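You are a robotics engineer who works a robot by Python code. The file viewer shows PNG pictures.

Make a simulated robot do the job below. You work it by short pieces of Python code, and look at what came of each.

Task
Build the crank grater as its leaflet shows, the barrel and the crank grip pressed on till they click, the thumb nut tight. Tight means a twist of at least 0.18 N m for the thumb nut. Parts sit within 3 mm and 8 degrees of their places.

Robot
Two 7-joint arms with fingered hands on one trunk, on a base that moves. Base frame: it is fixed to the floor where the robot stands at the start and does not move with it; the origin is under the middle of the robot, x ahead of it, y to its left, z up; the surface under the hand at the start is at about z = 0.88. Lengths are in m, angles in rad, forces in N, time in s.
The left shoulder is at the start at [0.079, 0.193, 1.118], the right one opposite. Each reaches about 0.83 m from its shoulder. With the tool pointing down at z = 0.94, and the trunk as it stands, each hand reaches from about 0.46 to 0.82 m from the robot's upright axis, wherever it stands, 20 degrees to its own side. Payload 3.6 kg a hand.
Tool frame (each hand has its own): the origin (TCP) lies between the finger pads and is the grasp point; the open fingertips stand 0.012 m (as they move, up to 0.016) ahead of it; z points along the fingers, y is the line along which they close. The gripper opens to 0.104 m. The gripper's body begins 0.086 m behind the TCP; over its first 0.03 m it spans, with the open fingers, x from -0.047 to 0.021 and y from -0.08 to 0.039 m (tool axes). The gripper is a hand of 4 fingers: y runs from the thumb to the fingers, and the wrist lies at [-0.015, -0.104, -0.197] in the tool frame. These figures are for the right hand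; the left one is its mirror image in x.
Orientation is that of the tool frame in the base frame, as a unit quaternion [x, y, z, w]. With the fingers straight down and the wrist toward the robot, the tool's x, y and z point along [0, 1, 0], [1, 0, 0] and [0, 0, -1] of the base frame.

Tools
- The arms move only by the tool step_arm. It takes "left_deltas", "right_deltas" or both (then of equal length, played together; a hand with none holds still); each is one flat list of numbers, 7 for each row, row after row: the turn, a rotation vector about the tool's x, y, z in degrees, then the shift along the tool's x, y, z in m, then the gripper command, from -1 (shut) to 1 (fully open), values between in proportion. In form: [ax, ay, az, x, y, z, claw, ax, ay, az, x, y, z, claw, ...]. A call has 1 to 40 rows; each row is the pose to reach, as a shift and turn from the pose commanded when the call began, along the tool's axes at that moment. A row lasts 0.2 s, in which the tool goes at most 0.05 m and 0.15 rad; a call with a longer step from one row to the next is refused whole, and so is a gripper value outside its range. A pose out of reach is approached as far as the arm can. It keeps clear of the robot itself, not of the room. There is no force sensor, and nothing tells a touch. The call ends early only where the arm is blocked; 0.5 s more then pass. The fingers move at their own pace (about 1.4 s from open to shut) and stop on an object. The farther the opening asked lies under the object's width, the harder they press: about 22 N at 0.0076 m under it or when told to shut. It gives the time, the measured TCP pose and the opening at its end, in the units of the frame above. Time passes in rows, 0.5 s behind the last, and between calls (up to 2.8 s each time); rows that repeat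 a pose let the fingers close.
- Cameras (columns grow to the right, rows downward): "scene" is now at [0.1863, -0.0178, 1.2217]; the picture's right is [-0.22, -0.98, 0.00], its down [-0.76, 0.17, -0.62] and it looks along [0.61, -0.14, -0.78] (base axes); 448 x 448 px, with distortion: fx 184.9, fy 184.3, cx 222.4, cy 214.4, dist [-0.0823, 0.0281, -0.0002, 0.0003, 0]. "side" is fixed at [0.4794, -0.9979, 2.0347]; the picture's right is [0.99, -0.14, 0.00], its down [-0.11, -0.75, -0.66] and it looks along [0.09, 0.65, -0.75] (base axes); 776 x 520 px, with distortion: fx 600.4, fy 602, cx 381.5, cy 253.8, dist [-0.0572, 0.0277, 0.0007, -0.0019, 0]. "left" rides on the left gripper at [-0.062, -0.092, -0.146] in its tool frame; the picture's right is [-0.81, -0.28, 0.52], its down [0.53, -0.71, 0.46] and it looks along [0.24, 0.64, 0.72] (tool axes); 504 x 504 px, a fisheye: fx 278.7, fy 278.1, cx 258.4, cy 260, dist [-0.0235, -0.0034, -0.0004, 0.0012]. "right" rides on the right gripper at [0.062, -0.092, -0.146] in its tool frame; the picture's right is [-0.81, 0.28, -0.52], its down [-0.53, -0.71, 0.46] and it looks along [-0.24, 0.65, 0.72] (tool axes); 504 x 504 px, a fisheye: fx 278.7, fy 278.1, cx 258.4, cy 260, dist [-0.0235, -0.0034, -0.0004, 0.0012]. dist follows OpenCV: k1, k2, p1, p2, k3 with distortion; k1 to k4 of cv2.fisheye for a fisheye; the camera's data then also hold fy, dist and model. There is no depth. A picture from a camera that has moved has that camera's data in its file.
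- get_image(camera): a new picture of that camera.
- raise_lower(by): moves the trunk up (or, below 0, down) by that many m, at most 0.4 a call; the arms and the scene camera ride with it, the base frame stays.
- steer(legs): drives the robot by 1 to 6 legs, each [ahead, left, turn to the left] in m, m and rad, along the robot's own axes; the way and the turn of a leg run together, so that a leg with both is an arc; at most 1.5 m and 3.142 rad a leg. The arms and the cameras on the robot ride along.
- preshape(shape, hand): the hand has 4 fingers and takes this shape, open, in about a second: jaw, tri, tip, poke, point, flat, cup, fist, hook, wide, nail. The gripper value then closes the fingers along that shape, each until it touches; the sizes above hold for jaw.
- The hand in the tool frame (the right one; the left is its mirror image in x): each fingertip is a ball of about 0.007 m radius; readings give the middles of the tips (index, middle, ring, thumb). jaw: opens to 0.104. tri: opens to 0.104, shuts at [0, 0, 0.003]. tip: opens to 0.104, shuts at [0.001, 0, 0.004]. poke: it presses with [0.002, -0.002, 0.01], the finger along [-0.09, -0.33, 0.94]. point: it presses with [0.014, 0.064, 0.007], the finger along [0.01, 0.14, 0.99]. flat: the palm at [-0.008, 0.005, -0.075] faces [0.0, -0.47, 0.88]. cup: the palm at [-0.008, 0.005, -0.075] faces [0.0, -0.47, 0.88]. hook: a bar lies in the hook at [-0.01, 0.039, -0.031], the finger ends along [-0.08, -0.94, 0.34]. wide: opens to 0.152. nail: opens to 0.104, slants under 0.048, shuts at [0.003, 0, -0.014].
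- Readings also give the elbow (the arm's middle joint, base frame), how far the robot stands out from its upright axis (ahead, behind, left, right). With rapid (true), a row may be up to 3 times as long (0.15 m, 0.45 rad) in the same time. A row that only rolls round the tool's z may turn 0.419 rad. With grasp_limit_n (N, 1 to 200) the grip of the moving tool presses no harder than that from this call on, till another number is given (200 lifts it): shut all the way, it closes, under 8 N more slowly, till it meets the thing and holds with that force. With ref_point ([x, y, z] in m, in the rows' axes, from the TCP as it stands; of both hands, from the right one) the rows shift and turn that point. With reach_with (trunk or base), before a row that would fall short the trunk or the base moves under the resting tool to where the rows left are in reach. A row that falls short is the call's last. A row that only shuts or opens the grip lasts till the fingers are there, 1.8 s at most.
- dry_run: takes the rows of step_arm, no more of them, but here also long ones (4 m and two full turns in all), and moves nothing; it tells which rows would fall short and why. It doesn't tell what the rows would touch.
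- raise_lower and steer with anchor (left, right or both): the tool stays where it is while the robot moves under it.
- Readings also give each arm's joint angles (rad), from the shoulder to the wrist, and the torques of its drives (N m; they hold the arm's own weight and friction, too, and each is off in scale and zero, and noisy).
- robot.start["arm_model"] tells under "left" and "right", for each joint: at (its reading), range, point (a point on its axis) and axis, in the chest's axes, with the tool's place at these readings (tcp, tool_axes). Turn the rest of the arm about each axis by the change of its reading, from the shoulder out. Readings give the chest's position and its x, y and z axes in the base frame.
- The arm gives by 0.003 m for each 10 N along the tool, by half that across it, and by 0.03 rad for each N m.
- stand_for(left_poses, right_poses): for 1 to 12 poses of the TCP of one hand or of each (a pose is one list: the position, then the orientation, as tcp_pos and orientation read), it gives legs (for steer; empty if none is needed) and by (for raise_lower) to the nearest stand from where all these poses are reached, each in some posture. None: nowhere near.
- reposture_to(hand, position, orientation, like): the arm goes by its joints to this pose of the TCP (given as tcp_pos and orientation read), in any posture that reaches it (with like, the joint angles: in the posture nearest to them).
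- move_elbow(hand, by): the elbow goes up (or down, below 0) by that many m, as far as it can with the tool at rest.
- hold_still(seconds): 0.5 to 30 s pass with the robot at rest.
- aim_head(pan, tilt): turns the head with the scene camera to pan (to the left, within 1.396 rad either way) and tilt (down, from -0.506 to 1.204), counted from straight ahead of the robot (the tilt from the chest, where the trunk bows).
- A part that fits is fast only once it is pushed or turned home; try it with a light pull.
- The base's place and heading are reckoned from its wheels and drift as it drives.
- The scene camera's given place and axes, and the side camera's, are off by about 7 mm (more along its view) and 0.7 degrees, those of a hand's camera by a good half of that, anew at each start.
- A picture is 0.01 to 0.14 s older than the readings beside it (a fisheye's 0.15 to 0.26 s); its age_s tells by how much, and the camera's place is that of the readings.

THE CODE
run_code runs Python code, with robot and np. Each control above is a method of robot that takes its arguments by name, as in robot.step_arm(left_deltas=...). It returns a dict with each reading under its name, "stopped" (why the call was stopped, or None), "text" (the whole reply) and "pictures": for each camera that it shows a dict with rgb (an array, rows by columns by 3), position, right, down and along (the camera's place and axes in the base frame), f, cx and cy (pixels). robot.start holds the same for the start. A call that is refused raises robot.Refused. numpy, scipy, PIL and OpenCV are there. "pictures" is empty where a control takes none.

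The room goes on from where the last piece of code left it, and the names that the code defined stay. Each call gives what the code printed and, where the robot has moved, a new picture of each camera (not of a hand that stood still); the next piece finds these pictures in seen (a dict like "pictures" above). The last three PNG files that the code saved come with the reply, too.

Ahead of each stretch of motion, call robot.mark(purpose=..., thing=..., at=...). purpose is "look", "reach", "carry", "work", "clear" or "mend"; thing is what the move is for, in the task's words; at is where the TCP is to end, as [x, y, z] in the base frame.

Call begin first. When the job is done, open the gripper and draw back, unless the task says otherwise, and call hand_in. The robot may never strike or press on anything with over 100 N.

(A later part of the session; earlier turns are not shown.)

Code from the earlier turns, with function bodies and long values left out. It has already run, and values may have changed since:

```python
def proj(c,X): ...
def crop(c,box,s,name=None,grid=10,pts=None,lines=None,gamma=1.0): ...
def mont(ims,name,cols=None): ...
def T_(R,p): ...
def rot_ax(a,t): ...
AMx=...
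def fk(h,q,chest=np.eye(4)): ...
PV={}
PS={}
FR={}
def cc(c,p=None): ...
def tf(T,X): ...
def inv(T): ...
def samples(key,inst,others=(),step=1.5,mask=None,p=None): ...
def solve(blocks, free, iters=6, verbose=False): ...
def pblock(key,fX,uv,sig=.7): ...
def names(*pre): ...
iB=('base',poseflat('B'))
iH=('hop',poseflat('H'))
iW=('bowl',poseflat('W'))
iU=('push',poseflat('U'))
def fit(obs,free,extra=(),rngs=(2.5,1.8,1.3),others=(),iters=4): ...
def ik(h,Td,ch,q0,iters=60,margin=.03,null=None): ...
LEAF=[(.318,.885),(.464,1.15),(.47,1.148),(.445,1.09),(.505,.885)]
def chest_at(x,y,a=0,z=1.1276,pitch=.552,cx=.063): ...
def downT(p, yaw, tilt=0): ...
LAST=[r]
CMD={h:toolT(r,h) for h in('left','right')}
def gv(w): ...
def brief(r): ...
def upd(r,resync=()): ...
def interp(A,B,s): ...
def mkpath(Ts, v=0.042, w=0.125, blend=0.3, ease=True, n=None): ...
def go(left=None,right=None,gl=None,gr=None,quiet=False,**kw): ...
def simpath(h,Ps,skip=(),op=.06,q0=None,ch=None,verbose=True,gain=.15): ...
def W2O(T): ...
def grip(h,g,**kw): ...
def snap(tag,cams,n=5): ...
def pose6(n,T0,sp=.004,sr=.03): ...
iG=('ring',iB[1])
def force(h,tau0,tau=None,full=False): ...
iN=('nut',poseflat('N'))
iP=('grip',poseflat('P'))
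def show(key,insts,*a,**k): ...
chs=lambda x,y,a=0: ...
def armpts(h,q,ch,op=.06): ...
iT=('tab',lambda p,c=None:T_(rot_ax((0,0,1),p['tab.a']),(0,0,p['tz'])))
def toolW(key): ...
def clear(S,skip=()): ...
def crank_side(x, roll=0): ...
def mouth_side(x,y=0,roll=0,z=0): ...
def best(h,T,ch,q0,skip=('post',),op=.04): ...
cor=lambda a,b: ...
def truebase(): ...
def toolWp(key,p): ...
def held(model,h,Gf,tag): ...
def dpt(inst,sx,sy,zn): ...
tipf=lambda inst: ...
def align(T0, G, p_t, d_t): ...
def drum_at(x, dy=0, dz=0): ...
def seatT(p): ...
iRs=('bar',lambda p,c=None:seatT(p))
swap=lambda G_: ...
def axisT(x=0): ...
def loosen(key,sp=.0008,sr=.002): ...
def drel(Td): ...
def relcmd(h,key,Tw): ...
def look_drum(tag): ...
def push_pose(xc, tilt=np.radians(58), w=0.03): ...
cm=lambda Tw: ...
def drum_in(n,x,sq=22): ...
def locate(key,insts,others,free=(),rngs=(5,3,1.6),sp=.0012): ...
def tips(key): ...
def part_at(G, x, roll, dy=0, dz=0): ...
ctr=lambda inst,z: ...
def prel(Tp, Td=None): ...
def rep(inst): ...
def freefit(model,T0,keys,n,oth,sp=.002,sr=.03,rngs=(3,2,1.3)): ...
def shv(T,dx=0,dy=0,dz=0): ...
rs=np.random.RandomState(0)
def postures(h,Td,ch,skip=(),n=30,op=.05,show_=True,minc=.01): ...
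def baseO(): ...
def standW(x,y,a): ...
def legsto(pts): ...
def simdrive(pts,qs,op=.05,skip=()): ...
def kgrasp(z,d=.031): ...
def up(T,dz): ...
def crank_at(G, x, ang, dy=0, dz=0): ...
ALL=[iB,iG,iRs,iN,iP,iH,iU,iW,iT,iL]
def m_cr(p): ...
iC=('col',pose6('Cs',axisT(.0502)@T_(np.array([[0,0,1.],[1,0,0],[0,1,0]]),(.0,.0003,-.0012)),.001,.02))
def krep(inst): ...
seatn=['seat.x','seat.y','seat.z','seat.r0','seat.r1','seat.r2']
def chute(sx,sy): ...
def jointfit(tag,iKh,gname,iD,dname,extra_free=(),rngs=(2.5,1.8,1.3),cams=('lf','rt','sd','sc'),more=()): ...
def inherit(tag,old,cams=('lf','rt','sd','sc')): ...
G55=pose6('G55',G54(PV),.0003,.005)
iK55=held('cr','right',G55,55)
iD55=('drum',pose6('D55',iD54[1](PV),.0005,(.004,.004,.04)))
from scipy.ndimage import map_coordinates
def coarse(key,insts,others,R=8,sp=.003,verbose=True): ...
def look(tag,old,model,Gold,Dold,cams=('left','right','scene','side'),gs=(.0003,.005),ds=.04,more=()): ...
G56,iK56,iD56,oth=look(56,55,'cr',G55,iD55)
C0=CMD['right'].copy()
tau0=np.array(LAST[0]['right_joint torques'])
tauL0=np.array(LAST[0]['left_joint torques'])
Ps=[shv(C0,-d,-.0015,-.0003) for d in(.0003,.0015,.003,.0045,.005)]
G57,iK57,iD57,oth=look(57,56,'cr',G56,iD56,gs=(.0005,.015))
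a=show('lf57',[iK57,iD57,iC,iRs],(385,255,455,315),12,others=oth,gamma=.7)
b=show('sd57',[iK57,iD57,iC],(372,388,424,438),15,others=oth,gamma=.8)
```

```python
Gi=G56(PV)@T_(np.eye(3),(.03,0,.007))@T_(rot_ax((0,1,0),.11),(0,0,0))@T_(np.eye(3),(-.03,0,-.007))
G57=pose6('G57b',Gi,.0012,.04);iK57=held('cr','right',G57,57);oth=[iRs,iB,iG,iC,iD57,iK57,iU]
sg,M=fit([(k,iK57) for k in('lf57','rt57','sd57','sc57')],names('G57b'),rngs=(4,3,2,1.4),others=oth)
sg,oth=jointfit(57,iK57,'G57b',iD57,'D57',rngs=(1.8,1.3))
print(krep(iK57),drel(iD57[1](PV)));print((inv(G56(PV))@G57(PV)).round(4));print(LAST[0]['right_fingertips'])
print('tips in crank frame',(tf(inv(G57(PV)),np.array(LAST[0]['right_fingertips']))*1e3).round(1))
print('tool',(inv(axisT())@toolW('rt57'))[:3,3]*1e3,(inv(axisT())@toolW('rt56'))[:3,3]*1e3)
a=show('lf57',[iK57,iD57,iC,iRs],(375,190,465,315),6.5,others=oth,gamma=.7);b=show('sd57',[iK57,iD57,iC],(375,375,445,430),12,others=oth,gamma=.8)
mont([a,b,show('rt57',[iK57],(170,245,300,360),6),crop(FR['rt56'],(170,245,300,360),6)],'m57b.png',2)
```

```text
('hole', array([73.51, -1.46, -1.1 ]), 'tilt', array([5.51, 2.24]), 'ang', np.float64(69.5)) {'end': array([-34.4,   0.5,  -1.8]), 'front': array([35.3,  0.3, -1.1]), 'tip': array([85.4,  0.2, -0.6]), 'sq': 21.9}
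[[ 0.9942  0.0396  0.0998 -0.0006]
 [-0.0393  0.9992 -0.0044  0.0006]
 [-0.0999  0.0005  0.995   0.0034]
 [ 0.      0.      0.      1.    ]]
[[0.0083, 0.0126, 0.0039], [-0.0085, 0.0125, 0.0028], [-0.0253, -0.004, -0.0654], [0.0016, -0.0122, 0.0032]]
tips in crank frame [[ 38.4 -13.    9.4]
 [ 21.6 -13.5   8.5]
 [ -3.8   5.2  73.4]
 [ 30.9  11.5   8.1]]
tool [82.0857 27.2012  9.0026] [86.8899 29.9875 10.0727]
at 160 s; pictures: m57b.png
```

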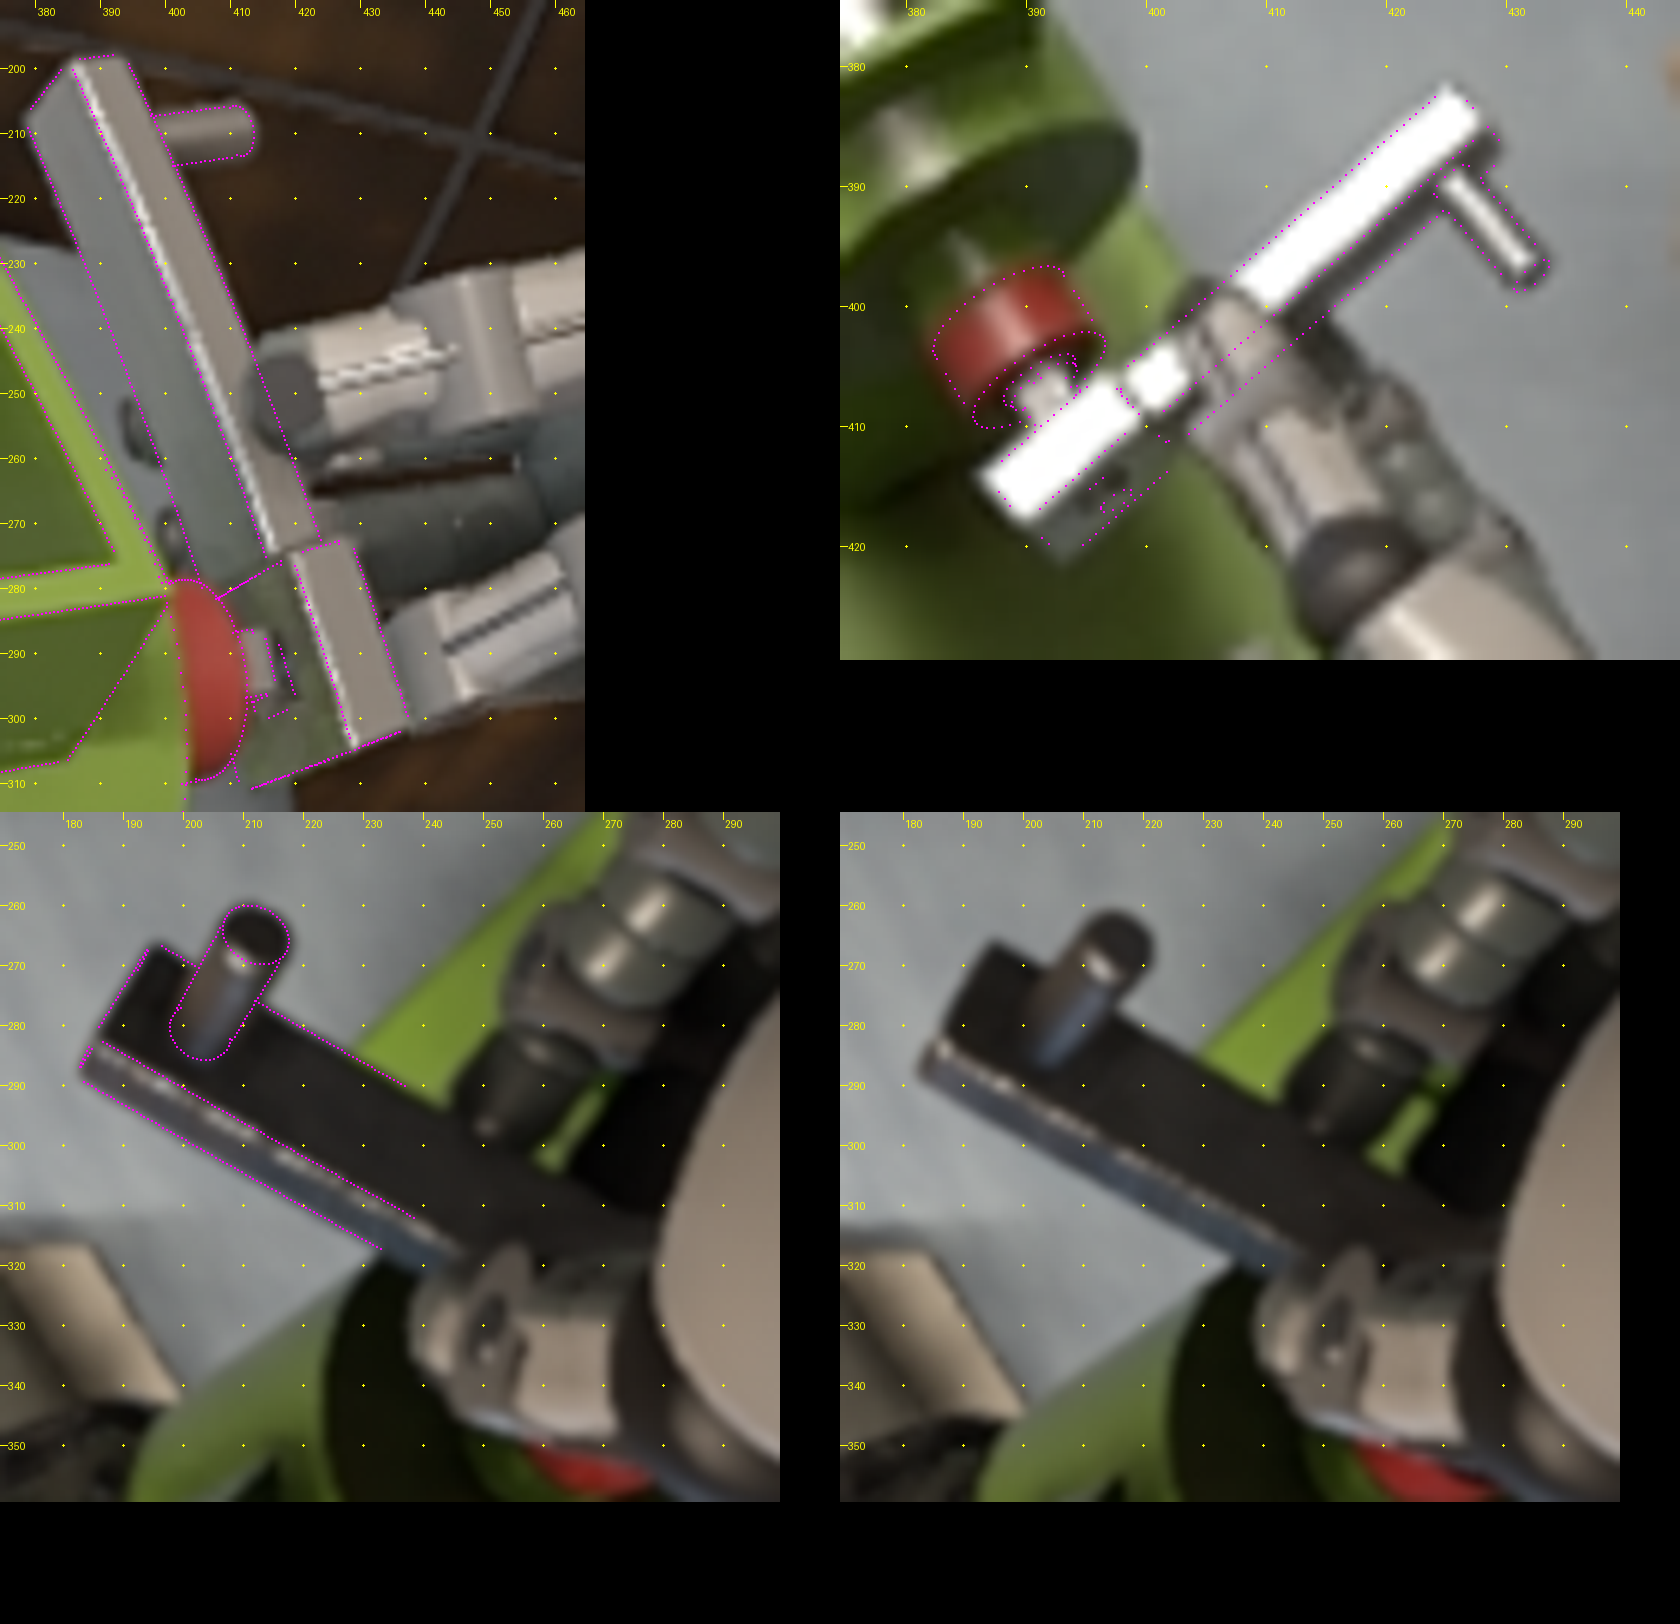

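```python
robot.mark(purpose='mend',thing='crank',at=[float(v) for v in shv(CMD['right'],-.009)[:3,3]])
C0=CMD['right'].copy();tau0=np.array(LAST[0]['right_joint torques'])
Ps=[shv(C0,0,.93*d,.37*d) for d in(.0004,.0008,.0011,.0014)]
go(right=Ps);print(force('right',tau0))
def look2(tag,old,model,Gold,Dold,gs=(.0012,.04),**k):
    snap(tag,['left','right','scene','side'],n=7);inherit(tag,old)
    for n in seatn: PS[n]=(PV[n],.0003 if n[5]!='r' else .004)
    G=pose6(f'G{tag}',Gold(PV),*gs);iKh=held(model,'right',G,tag);iD=('drum',pose6(f'D{tag}',Dold[1](PV),.0005,(.004,.004,.04)));more=k.get('more',());o=[iRs,iB,iG,iC,iD,iKh,iU]+list(more)
    for kk in(f'lf{tag}',f'rt{tag}'): coarse(kk,[iRs],o,verbose=False);locate(kk,[iRs,iB,iG,iT,iU],o,rngs=(2,1.5),sp=.003)
    fit([(c+str(tag),iKh) for c in('lf','rt','sd','sc')],names(f'G{tag}'),rngs=(5,3.5,2.5,1.6),others=o)
    sg,o=jointfit(tag,iKh,f'G{tag}',iD,f'D{tag}',rngs=(1.8,1.3),more=more);print(krep(iKh),drel(iD[1](PV)),'collar',rep(iC),'seat',[round(PV[n],4) for n in seatn]);print('tool',((inv(axisT())@toolW(f'rt{tag}'))[:3,3]*1e3).round(1));return G,iKh,iD,o
PV['drum.sh']=.1071
G58,iK58,iD58,oth=look2(58,57,'cr',G57,iD57)
a=show('lf58',[iK58,iD58,iC,iRs],(375,190,465,315),6.5,others=oth,gamma=.7);b=crop(FR['lf58'],(385,255,455,315),12,gamma=.7)
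mont([a,b],'m58.png',2)
```

```text
right t 160.5 pos [0.6019, -0.4899, 1.0242] off(tool,mm) [-0.6 -0.5  1.1] deg [ 0.06 -0.16 -0.11] w 0.0151 q [1.466, 0.559, -1.098, 1.421, 1.59, -0.789, 2.084] elb [0.4953, -0.9584, 1.0989] chest [0.0972, -0.783, 1.2287]
[ 0.87 -0.57  0.44  0.04  0.   -0.05]
('hole', array([73.4 , -1.2 , -0.75]), 'tilt', array([6.72, 3.16]), 'ang', np.float64(69.8)) {'end': array([-34.5,   0.6,  -1.9]), 'front': array([35.3,  0.4, -1.3]), 'tip': array([85.4,  0.3, -0.8]), 'sq': 22.0} collar (array([50.36,  0.26, -1.1 ]), array([-0.67,  0.68])) seat [np.float64(0.0), np.float64(-0.0004), np.float64(0.0796), np.float64(0.0011), np.float64(0.0345), np.float64(0.0035)]
tool [81.2 27.8  9.3]
at 161 s; pictures: scene, side, m58.png
```

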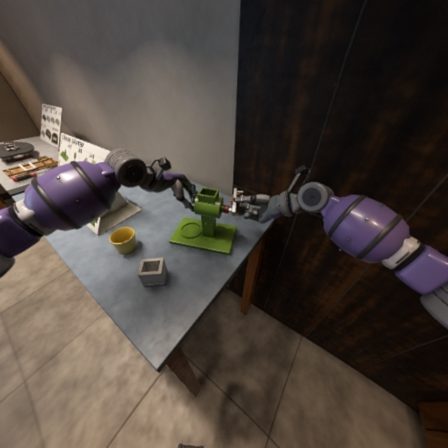

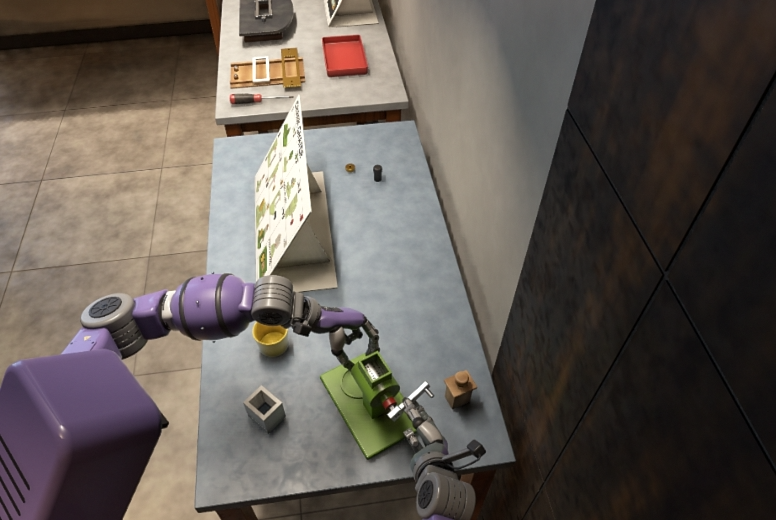

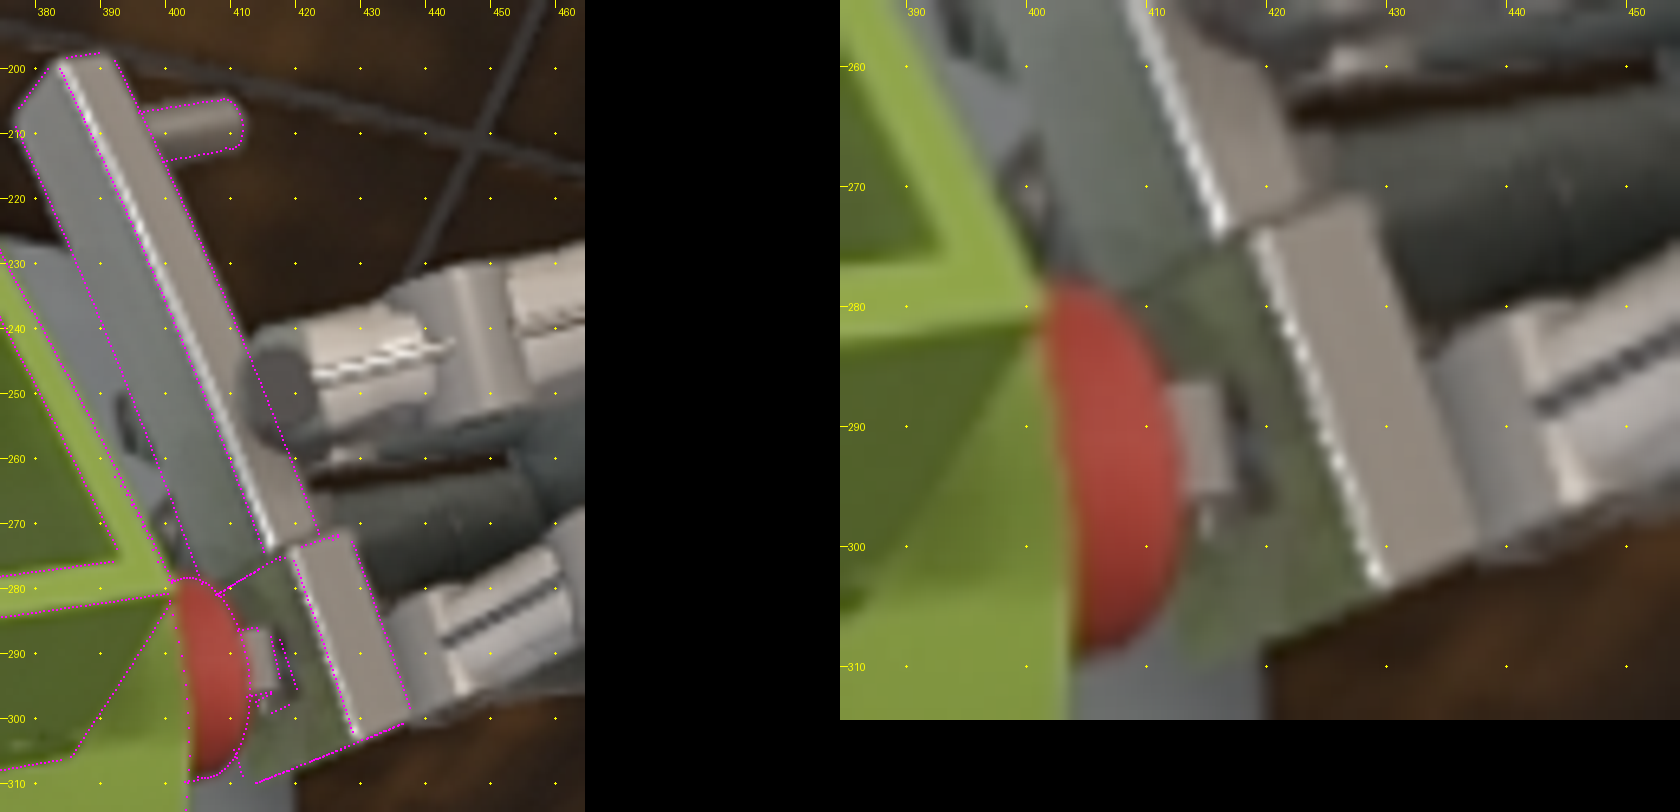

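```python
AN=np.radians(68.2)
TR=relcmd('right','rt58',crank_at(G58(PV),.0738,AN,.0001,-.0008))
tau0=np.array(LAST[0]['right_joint torques'])
Hh=G58(PV);Ps=[interp(CMD['right']@Hh,TR@Hh,s)@inv(Hh) for s in(.15,.4,.65,.85,1)]
go(right=Ps);print(force('right',tau0))
G59,iK59,iD59,oth=look2(59,58,'cr',G58,iD58)
print('tips in crank frame',(tf(inv(G59(PV)),np.array(LAST[0]['right_fingertips']))*1e3).round(1))
a=show('lf59',[iK59,iD59,iC,iRs],(375,190,465,315),6.5,others=oth,gamma=.7);b=crop(FR['lf59'],(385,255,455,315),12,gamma=.7)
mont([a,b],'m59.png',2)
```

```text
right t 162.0 pos [0.6039, -0.4939, 1.0251] off(tool,mm) [ 0.2 -1.1  1. ] deg [ 0.2  -0.07  0.  ] w 0.0146 q [1.421, 0.606, -1.108, 1.534, 1.428, -0.654, 2.299] elb [0.4868, -0.9734, 1.0885] chest [0.0972, -0.7829, 1.2286]
[ 1.25 -1.7  -1.05  0.27 -0.12  0.  ]
('hole', array([70.98,  0.86, -0.39]), 'tilt', array([-4.13, -1.42]), 'ang', np.float64(65.8)) {'end': array([-34.3,   0.8,  -1.8]), 'front': array([35.4,  0.5, -1.1]), 'tip': array([85.5,  0.3, -0.5]), 'sq': 21.7} collar (array([50.36,  0.53, -0.84]), array([-0.74,  0.83])) seat [np.float64(0.0), np.float64(-0.0003), np.float64(0.0796), np.float64(0.0013), np.float64(0.0355), np.float64(0.0065)]
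tool [84.8 28.1 10.8]
tips in crank frame [[ 37.6 -12.9   8.9]
 [ 22.  -13.6   8.6]
 [  0.6   5.3  74.8]
 [ 30.6  12.4   9.1]]
at 162 s; pictures: scene, right, side, m59.png
```

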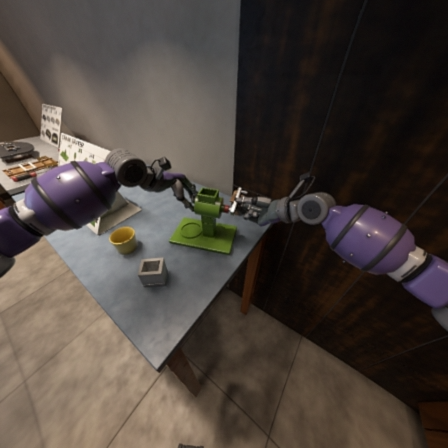

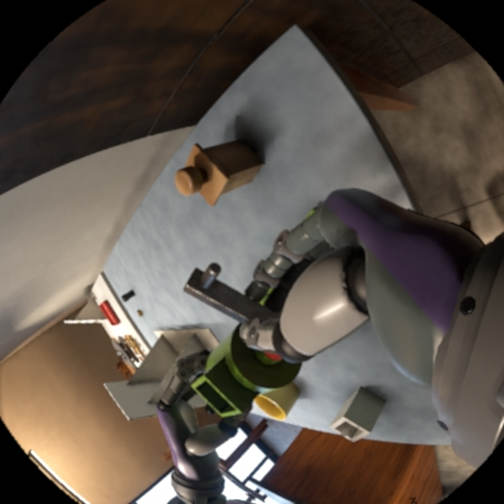

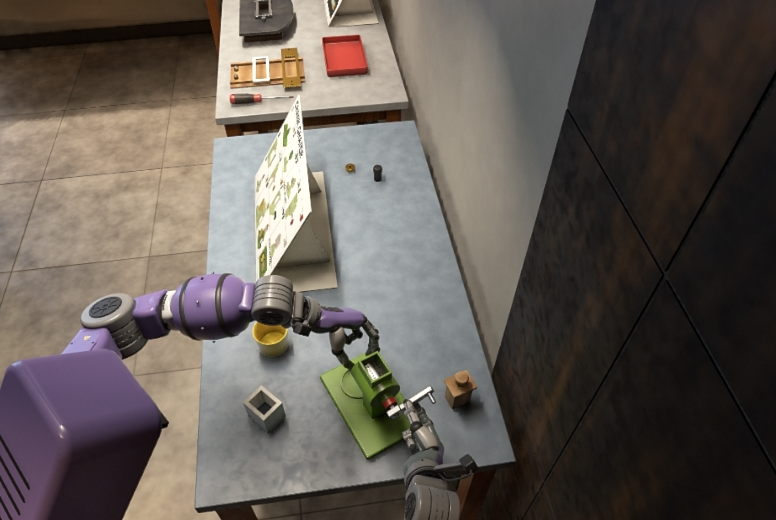

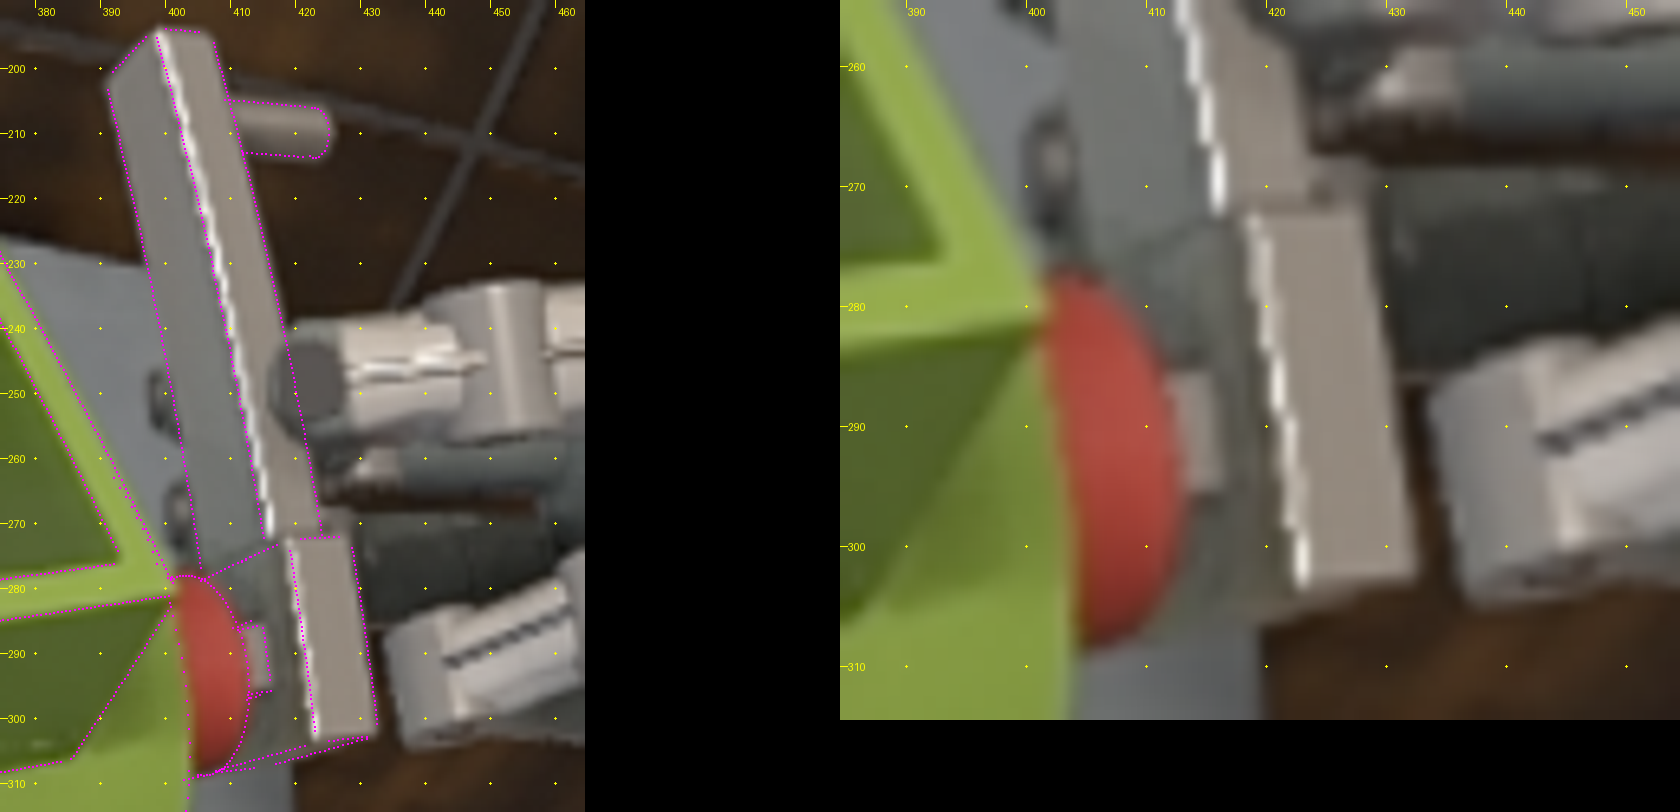

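```python
robot.mark(purpose='carry',thing='crank',at=[float(v) for v in shv(CMD['right'],-.009)[:3,3]])
Hh=G59(PV);Tfull=crank_at(Hh,.0625,np.radians(67),.0005,-.0005);Tkeep=toolW('rt59')@Hh;Tkeep=Tkeep.copy();Tkeep[:3,3]=(Tfull@Hh)[:3,3]
Tt=interp(Tkeep,Tfull@Hh,.5)@inv(Hh);TR=relcmd('right','rt59',Tt)
tau0=np.array(LAST[0]['right_joint torques'])
Ps=[interp(CMD['right']@Hh,TR@Hh,s)@inv(Hh) for s in(.15,.4,.65,.85,1)]
go(right=Ps);print(force('right',tau0))
G60,iK60,iD60,oth=look2(60,59,'cr',G59,iD59)
print('tips in crank frame',(tf(inv(G60(PV)),np.array(LAST[0]['right_fingertips']))*1e3).round(1))
a=show('lf60',[iK60,iD60,iC,iRs],(365,190,455,315),6.5,others=oth,gamma=.7);b=crop(FR['sd60'],(372,378,432,433),14,gamma=.8)
mont([a,b],'m60.png',2)
```

```text
right t 163.4 pos [0.601, -0.4838, 1.025] off(tool,mm) [ 0.6 -0.7  1.9] deg [-0.01  0.31 -0.06] w 0.0146 q [1.436, 0.574, -1.11, 1.497, 1.457, -0.686, 2.26] elb [0.487, -0.9646, 1.0916] chest [0.0973, -0.7829, 1.2286]
[-1.43  2.02  0.57 -0.19 -0.03 -0.18]
('hole', array([63.62,  0.68, -0.4 ]), 'tilt', array([-0.65, -0.06]), 'ang', np.float64(66.6)) {'end': array([-34.2,   0.9,  -1.8]), 'front': array([35.5,  0.5, -1.1]), 'tip': array([85.6,  0.3, -0.5]), 'sq': 21.7} collar (array([50.44,  0.54, -1.21]), array([-0.9 ,  0.78])) seat [np.float64(0.0), np.float64(-0.0003), np.float64(0.0796), np.float64(0.0012), np.float64(0.0351), np.float64(0.0085)]
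tool [75.8 28.4 10.7]
tips in crank frame [[ 37.3 -12.7   9.6]
 [ 21.7 -13.5   8.7]
 [ -2.2   5.6  74. ]
 [ 30.2  12.5   9.3]]
at 163 s; pictures: scene, right, side, m60.png
```

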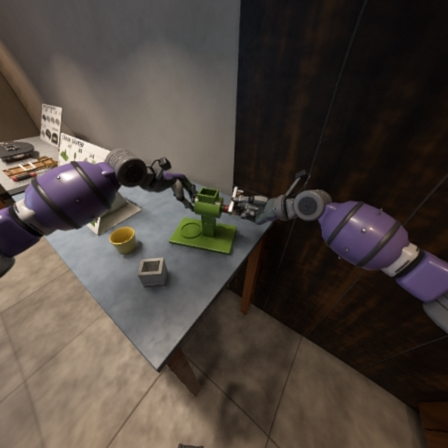

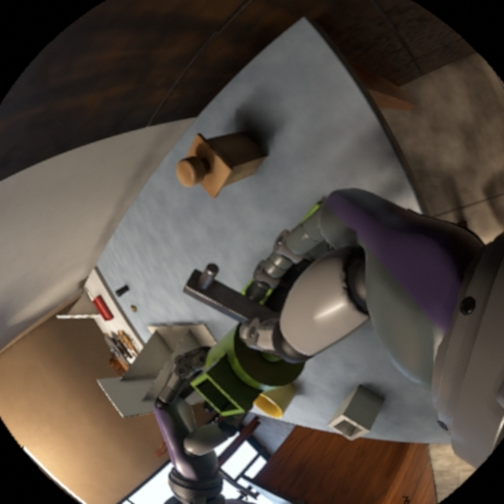

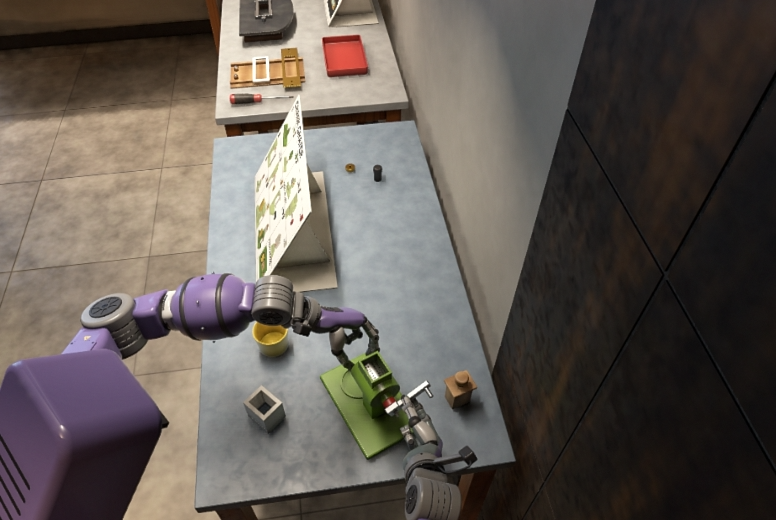

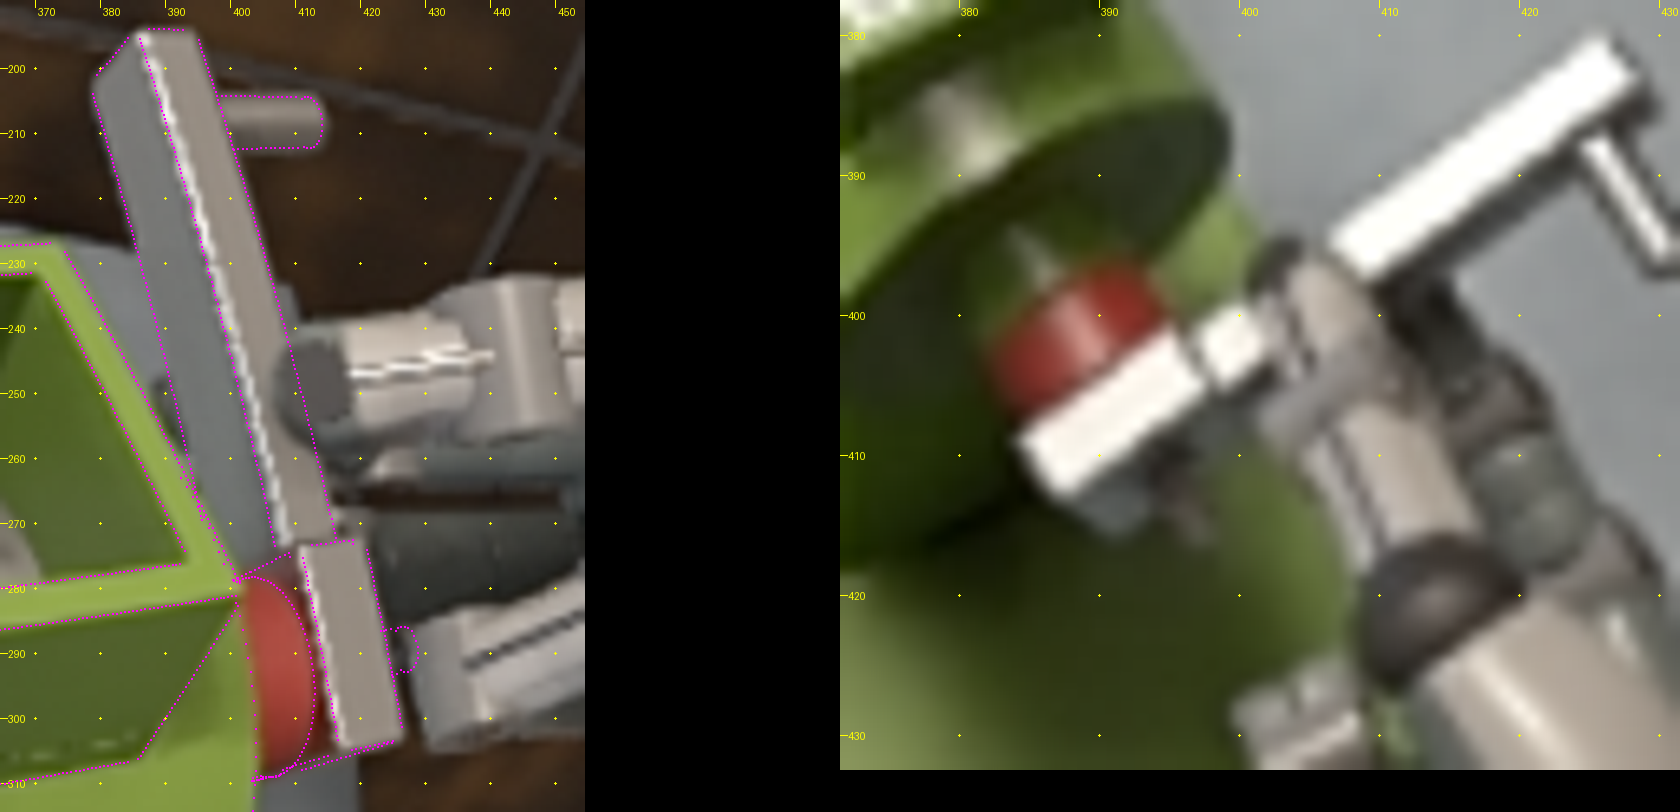

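```python
print(LEAF,[PV[n] for n in names('N')],[PV[n] for n in names('P')],{k:round(v,3) for k,v in PV.items() if k.startswith('L.') or k.startswith('leaf')})
Np=iN[1](PV,None)[:3,3];Pp=iP[1](PV,None)[:3,3]
def best(h,Tw,ch,skip=(),n=8,op=.045,q0s=()):
    out=[];R_=AMx[h]['rng']
    for i in range(n+len(q0s)):
        q0=np.array(q0s[i],float) if i<len(q0s) else np.array([1.8,.6,-1.3,1.3,1.5,-.9,0])+rs.normal(0,1,7)*[.4,.4,.6,.3,.6,.4,1.2]
        q,e=ik(h,Tw,ch,np.clip(q0,R_[:,0]+.1,R_[:,1]-.1),iters=40,margin=.15)
        if e<1e-4:
            S=armpts(h,q,ch,op);c=clear(S[:9],skip);c2=clear(S[9:],tuple(skip)+('table',));k=min(list(c.items())+[(a+'H',b) for a,b in c2.items()],key=lambda kv:kv[1][0])
            out.append((k[1][0],k[0],k[1][1],q.round(2).tolist(),fk(h,q,ch)[1][3].round(2).tolist()))
    out.sort(key=lambda o:-o[0]);return out
chhi=lambda x,y,a:chest_at(x,y,a,1.31,.29,.02)
res=[]
for nm,chf in(('mid',chs),('hi',chhi)):
    for st in[(.14,0,.5),(.14,.166,.5),(.14,.166,.9),(.14,0,.9),(.14,.166,.2)]:
        for yaw in(1.3,1.6,1.9,2.2):
            o=best('right',downT(Np+[0,0,.0115],yaw),chf(*st),n=6)
            if o: res.append((o[0][0],nm,st,yaw,o[0][1:],o[-1][0],len(o)))
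res.sort(key=lambda r:-r[0])
for r_ in res[:14]: print(r_)
res=[]
for st in[(-.07,.76,-.5),(-.07,.85,-.4),(-.07,.85,-.8),(0,.9,-.6),(-.07,.7,0),(-.07,.8,0),(-.07,.9,-.2),(.02,.92,-.3),(.02,.92,-.9)]:
    for yaw in(-.7,-1.,-1.3,-1.6):
        o=best('right',downT(Np+[0,0,.0115],yaw),chs(*st),n=6)
        if o: res.append((o[0][0],st,yaw,o[0][1:],o[-1][0],len(o)))
res.sort(key=lambda r:-r[0])
for r_ in res[:10]: print(r_)
```

```text
[(0.318, 0.885), (0.464, 1.15), (0.47, 1.148), (0.445, 1.09), (0.505, 0.885)] [np.float64(0.5859386962715528), np.float64(0.31071338406353727), np.float64(1.1987733711356497e-14)] [np.float64(0.6586088219972532), np.float64(0.2605667519365847), np.float64(-3.6360753311495744e-14)] {}
(0.042, 'hi', (0.14, 0, 0.5), 1.6, ('leafH', 13, [1.73, 0.17, -2.14, 1.14, 1.94, -0.34, -0.33], [0.55, -0.03, 1.25]), -0.041, 6)
(0.042, 'hi', (0.14, 0.166, 0.5), 1.6, ('leafH', 13, [1.92, 0.58, -2.42, 1.68, 1.54, -0.11, -0.02], [0.58, 0.01, 1.3]), -0.026, 6)
(0.042, 'hi', (0.14, 0.166, 0.9), 1.6, ('leafH', 13, [1.85, 1.24, -2.33, 1.96, 0.82, -0.25, 0.5], [0.62, -0.01, 1.28]), -0.069, 6)
(0.042, 'hi', (0.14, 0, 0.9), 1.6, ('leafH', 13, [1.51, 0.83, -1.77, 1.57, 1.16, -0.49, 0.24], [0.61, -0.05, 1.22]), 0.024, 6)
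(0.038, 'mid', (0.14, 0.166, 0.2), 1.9, ('gripH', 6, [2.21, 0.2, -2.36, 1.51, -0.36, 0.47, 1.82], [0.54, 0.01, 1.27]), -0.072, 5)
(0.038, 'hi', (0.14, 0.166, 0.5), 1.9, ('gripH', 6, [1.88, 0.57, -2.36, 1.54, -0.58, 0.33, 1.85], [0.58, 0.02, 1.29]), -0.051, 6)
(0.038, 'hi', (0.14, 0.166, 0.9), 1.9, ('gripH', 6, [1.61, 1.26, -2.01, 1.84, 1.78, -0.37, -0.73], [0.61, -0.01, 1.26]), 0.01, 5)
(0.038, 'hi', (0.14, 0, 0.9), 1.9, ('gripH', 6, [1.66, 0.77, -1.98, 1.43, 1.92, -0.41, -0.62], [0.62, -0.03, 1.24]), -0.015, 6)
(0.032, 'mid', (0.14, 0.166, 0.5), 1.9, ('leaf', 1, [2.21, 0.69, -2.33, 1.8, 2.24, -0.4, -0.89], [0.59, -0.02, 1.26]), -0.046, 6)
(0.032, 'mid', (0.14, 0, 0.9), 1.6, ('leaf', 0, [2.21, 0.83, -2.32, 1.82, 1.2, -0.37, 0.54], [0.64, -0.03, 1.25]), -0.046, 5)
(0.03, 'mid', (0.14, 0, 0.9), 1.9, ('leaf', 0, [2.17, 0.82, -2.27, 1.69, 1.97, -0.38, -0.47], [0.64, -0.03, 1.24]), -0.044, 5)
(0.03, 'mid', (0.14, 0.166, 0.2), 1.6, ('leaf', 2, [2.11, 0.35, -2.17, 1.66, 1.88, -0.38, -0.33], [0.55, -0.03, 1.24]), -0.062, 6)
(0.029, 'hi', (0.14, 0.166, 0.5), 2.2, ('gripH', 6, [1.55, 0.64, -1.79, 1.39, 2.08, -0.81, -1.29], [0.57, -0.01, 1.22]), -0.027, 5)
(0.029, 'hi', (0.14, 0.166, 0.9), 2.2, ('gripH', 6, [0.86, 1.18, -1.02, 1.72, 1.77, -0.85, -1.11], [0.59, -0.03, 1.19]), -0.001, 6)
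(0.029, (-0.07, 0.7, 0), -1.0, ('gripH', 4, [1.27, 0.13, 0.22, 0.98, -0.51, -1.36, 0.73], [0.24, 0.46, 1.04]), -0.005, 5)
(0.029, (-0.07, 0.7, 0), -1.3, ('leaf', 6, [1.42, 0.35, -0.45, 0.76, -0.06, -1.52, 1.32], [0.25, 0.41, 1.08]), 0.022, 3)
(0.029, (-0.07, 0.8, 0), -1.0, ('gripH', 4, [1.98, 0.63, -2.32, 0.67, 1.5, -0.82, 1.31], [0.25, 0.44, 1.2]), 0.029, 6)
(0.013, (-0.07, 0.8, 0), -0.7, ('leaf', 7, [1.4, 0.68, -0.61, 0.78, 0.49, -1.07, 0.66], [0.21, 0.43, 1.1]), 0.009, 6)
(-0.005, (-0.07, 0.7, 0), -0.7, ('leaf', 7, [2.13, 0.65, -2.42, 1.09, -1.85, 0.74, -1.67], [0.25, 0.33, 1.24]), -0.013, 6)
at 163 s; pictures: none, as the robot has not moved
```

```python
DS=(.10,.09,.7);NY=1.75
preW=downT([Np[0],Np[1],1.245-.085],NY);Rtr=baseO()@inv(standW(*DS))@preW
C=CMD['right'].copy();CL=CMD['left'].copy();Ltr=CL.copy();Ltr[:3,3]=tf(baseO(),np.array([[.52,.17,1.18]]))[0]
PR=mkpath([C,shv(C,.07),shv(interp(C,Rtr,.45),.07,0,.03),Rtr],v=.04,w=.135,blend=.3)
PL=[CL]*5+[shv(CL,-d) for d in(.0007,.0015,.003)]+mkpath([shv(CL,-.003),shv(CL,-.04,0,.012),shv(CL,-.06,-.02,.09),Ltr],v=.03,blend=.4)
qr=simpath('right',PR,skip=('post',),gain=0);ql=simpath('left',PL,skip=('post',),gain=0)
print(len(PR),len(PL),[ (inv(W2O(axisT()))@P_)[:3,3].round(3).tolist() for P_ in PR[::3]])
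robot.mark(purpose='clear',thing='crank',at=[float(v) for v in Rtr[:3,3]])
grip('right',gv(.040),quiet=True)
go(left=PL,right=PR)
snap(61,['scene','side','left','right'])
mont([crop(FR['sc61'],(175,170,265,260),7),crop(FR['sd61'],(340,345,440,455),6)],'m61.png')
```

```text
right 24 rows; err 0.0 lim (0.5, 6, 23) {} end q [ 1.83  0.8  -0.9   1.69  1.65 -1.5  -0.18] elbow [ 0.507 -1.02   1.204]
left 18 rows; err 0.0 lim (0.56, 4, 17) {} end q [ 1.76  1.07 -0.88  1.96  1.43 -1.29  1.07] elbow [ 0.05  -0.292  1.202]
24 18 [[0.091, 0.027, 0.009], [0.159, 0.019, 0.028], [0.185, 0.007, 0.058], [0.209, -0.006, 0.087], [0.225, -0.019, 0.108], [0.233, -0.031, 0.122], [0.24, -0.044, 0.135], [0.247, -0.057, 0.148]]
left t 170.4 pos [0.4405, -0.4025, 1.1813] off(tool,mm) [ 1.6  1.4 -2.5] deg [ 0.2   0.11 -0.11] w 0.031 q [1.754, 1.075, -0.874, 1.948, 1.435, -1.297, 1.059] elb [0.0474, -0.2927, 1.2013] chest [0.0987, -0.783, 1.2285]
right t 170.4 pos [0.5834, -0.6855, 1.1612] off(tool,mm) [-0.   0.  -1.2] deg [-0.11  0.23  0.13] w 0.0409 q [1.831, 0.803, -0.911, 1.691, 1.656, -1.496, -0.176] elb [0.5084, -1.0211, 1.2061] chest [0.0987, -0.783, 1.2285]
at 170 s; pictures: scene, right, left, side, m61.png
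```

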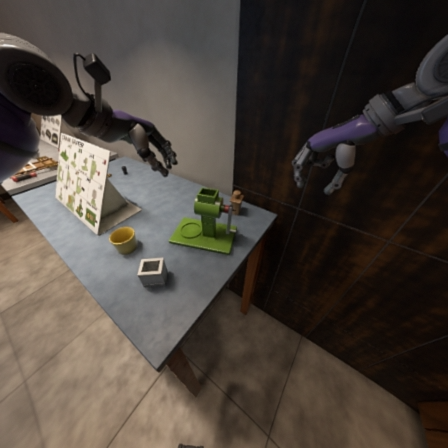

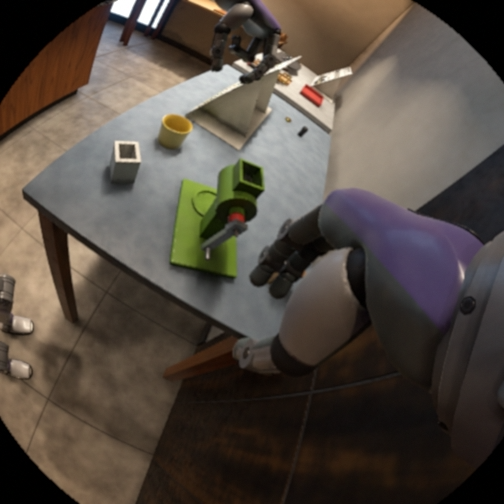

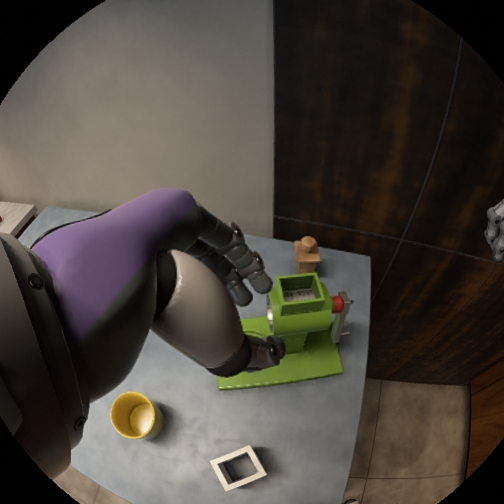

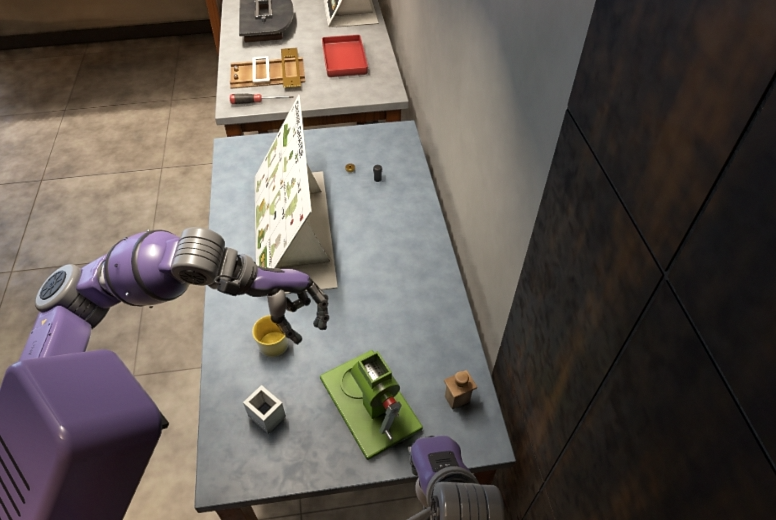

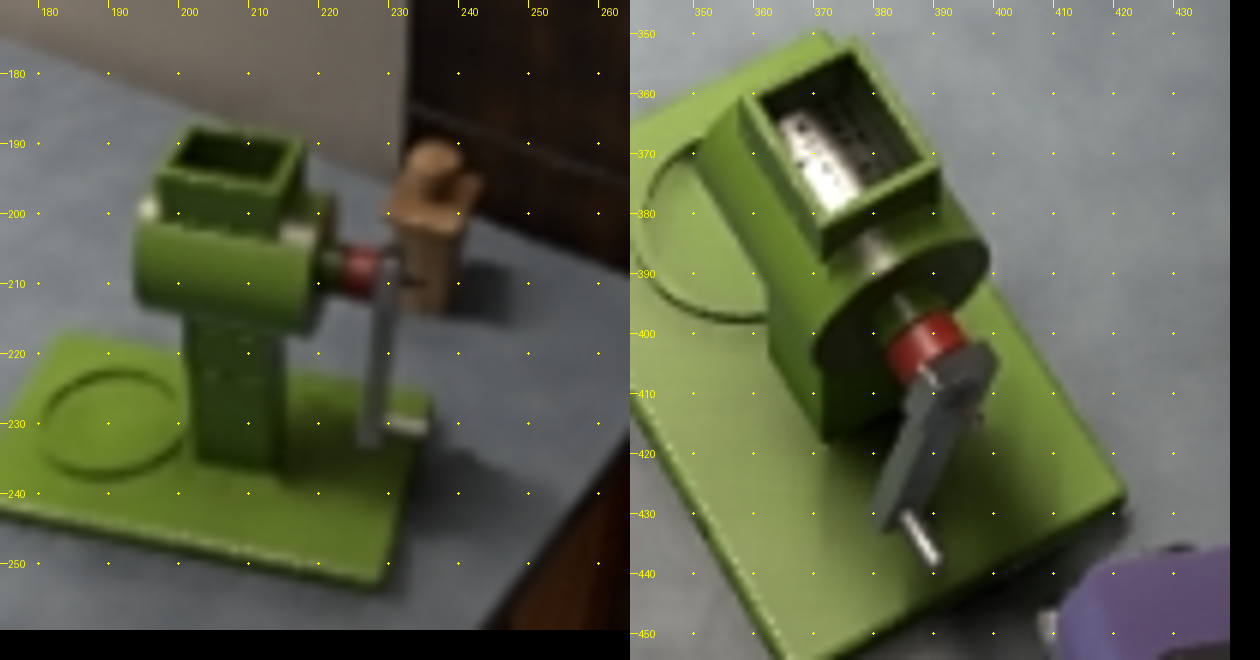

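```python
def crank_on(n,x,ang,sr=.25):
    A=axisT(x)@T_(np.eye(3),(0,.0003,-.001));a,nn,u=A[:3,0],A[:3,1],A[:3,2];d=u*np.cos(ang)+nn*np.sin(ang)
    return ('cr',pose6(n,T_(np.array([d,np.cross(a,d),a]).T,A[:3,3]),(.001,.001,.003),(.04,.04,sr)))
def fitcrank(tag,ang0,cams=('lf','rt','sd','sc'),x=.0636):
    keys=[c+str(tag) for c in cams];best=None
    for an in np.radians(np.arange(-40,41,2.5))+ang0:
        i=crank_on('tmpk',x,an);sc=0
        for k in keys:
            _,_,uv,nn=samples(k,i,[iRs,iB,i],step=1.5);g=FR[k]['g']
            if len(uv)<3: continue
            val=lambda P_:np.stack([map_coordinates(g[...,c],[P_[:,1],P_[:,0]],order=1) for c in range(3)],1)
            sc+=np.minimum(np.linalg.norm(val(uv+.6*nn)-val(uv-.6*nn),axis=1),.12).mean()
        if best is None or sc>best[0]: best=(sc,an)
    i=crank_on(f'Ko{tag}',x,best[1]);fit([(k,i) for k in keys],names(f'Ko{tag}'),rngs=(2.5,1.8,1.3),others=[iRs,iB,iC,i]);print(krep(i));return i
inherit(61,60)
for k in('lf61','rt61'): coarse(k,[iRs],ALL,verbose=False);locate(k,[iRs,iB,iG,iT,iU,iH,iW],ALL,rngs=(2.5,1.5),sp=.003)
iKo=fitcrank(61,np.radians(205))
mont([show(k,[iKo,iC],None,500,others=[iRs,iB,iC,iKo]) for k in('lf61','rt61','sd61','sc61')],'m61b.png',2)
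robot.mark(purpose='reach',thing='thumb nut',at=[float(v) for v in W2O(downT(Np+[0,0,.0115],0))[:3,3]])
r=upd(robot.raise_lower(by=.085),('left','right'));brief(r);print(r['chest axes'],r['trunk travel left (down, up)'])
```

```text
('hole', array([64.18,  0.03, -0.46]), 'tilt', array([0.78, 0.35]), 'ang', np.float64(-165.2))
t 172.0 stopped None base [0.0623, -0.8006, 0.491] chest [0.0512, -0.8087, 1.3143]
  left [0.4413, -0.4044, 1.2626] [0.479, 0.836, -0.135, 0.231] w 0.031 q [1.314, 0.846, -0.642, 1.738, 1.276, -1.422, 0.906] elb [0.0619, -0.3331, 1.2519]
  right [0.5826, -0.6854, 1.2434] [0.015, 1.0, -0.001, -0.003] w 0.0409 q [1.452, 0.585, -0.695, 1.429, 1.45, -1.648, -0.335] elb [0.4696, -0.9844, 1.2676]
[[0.8773, 0.4637, -0.1236], [-0.4672, 0.8841, 0.0], [0.1093, 0.0578, 0.9923]] [-0.535, 0.001]
at 172 s; pictures: scene, right, left, side, m61b.png
```

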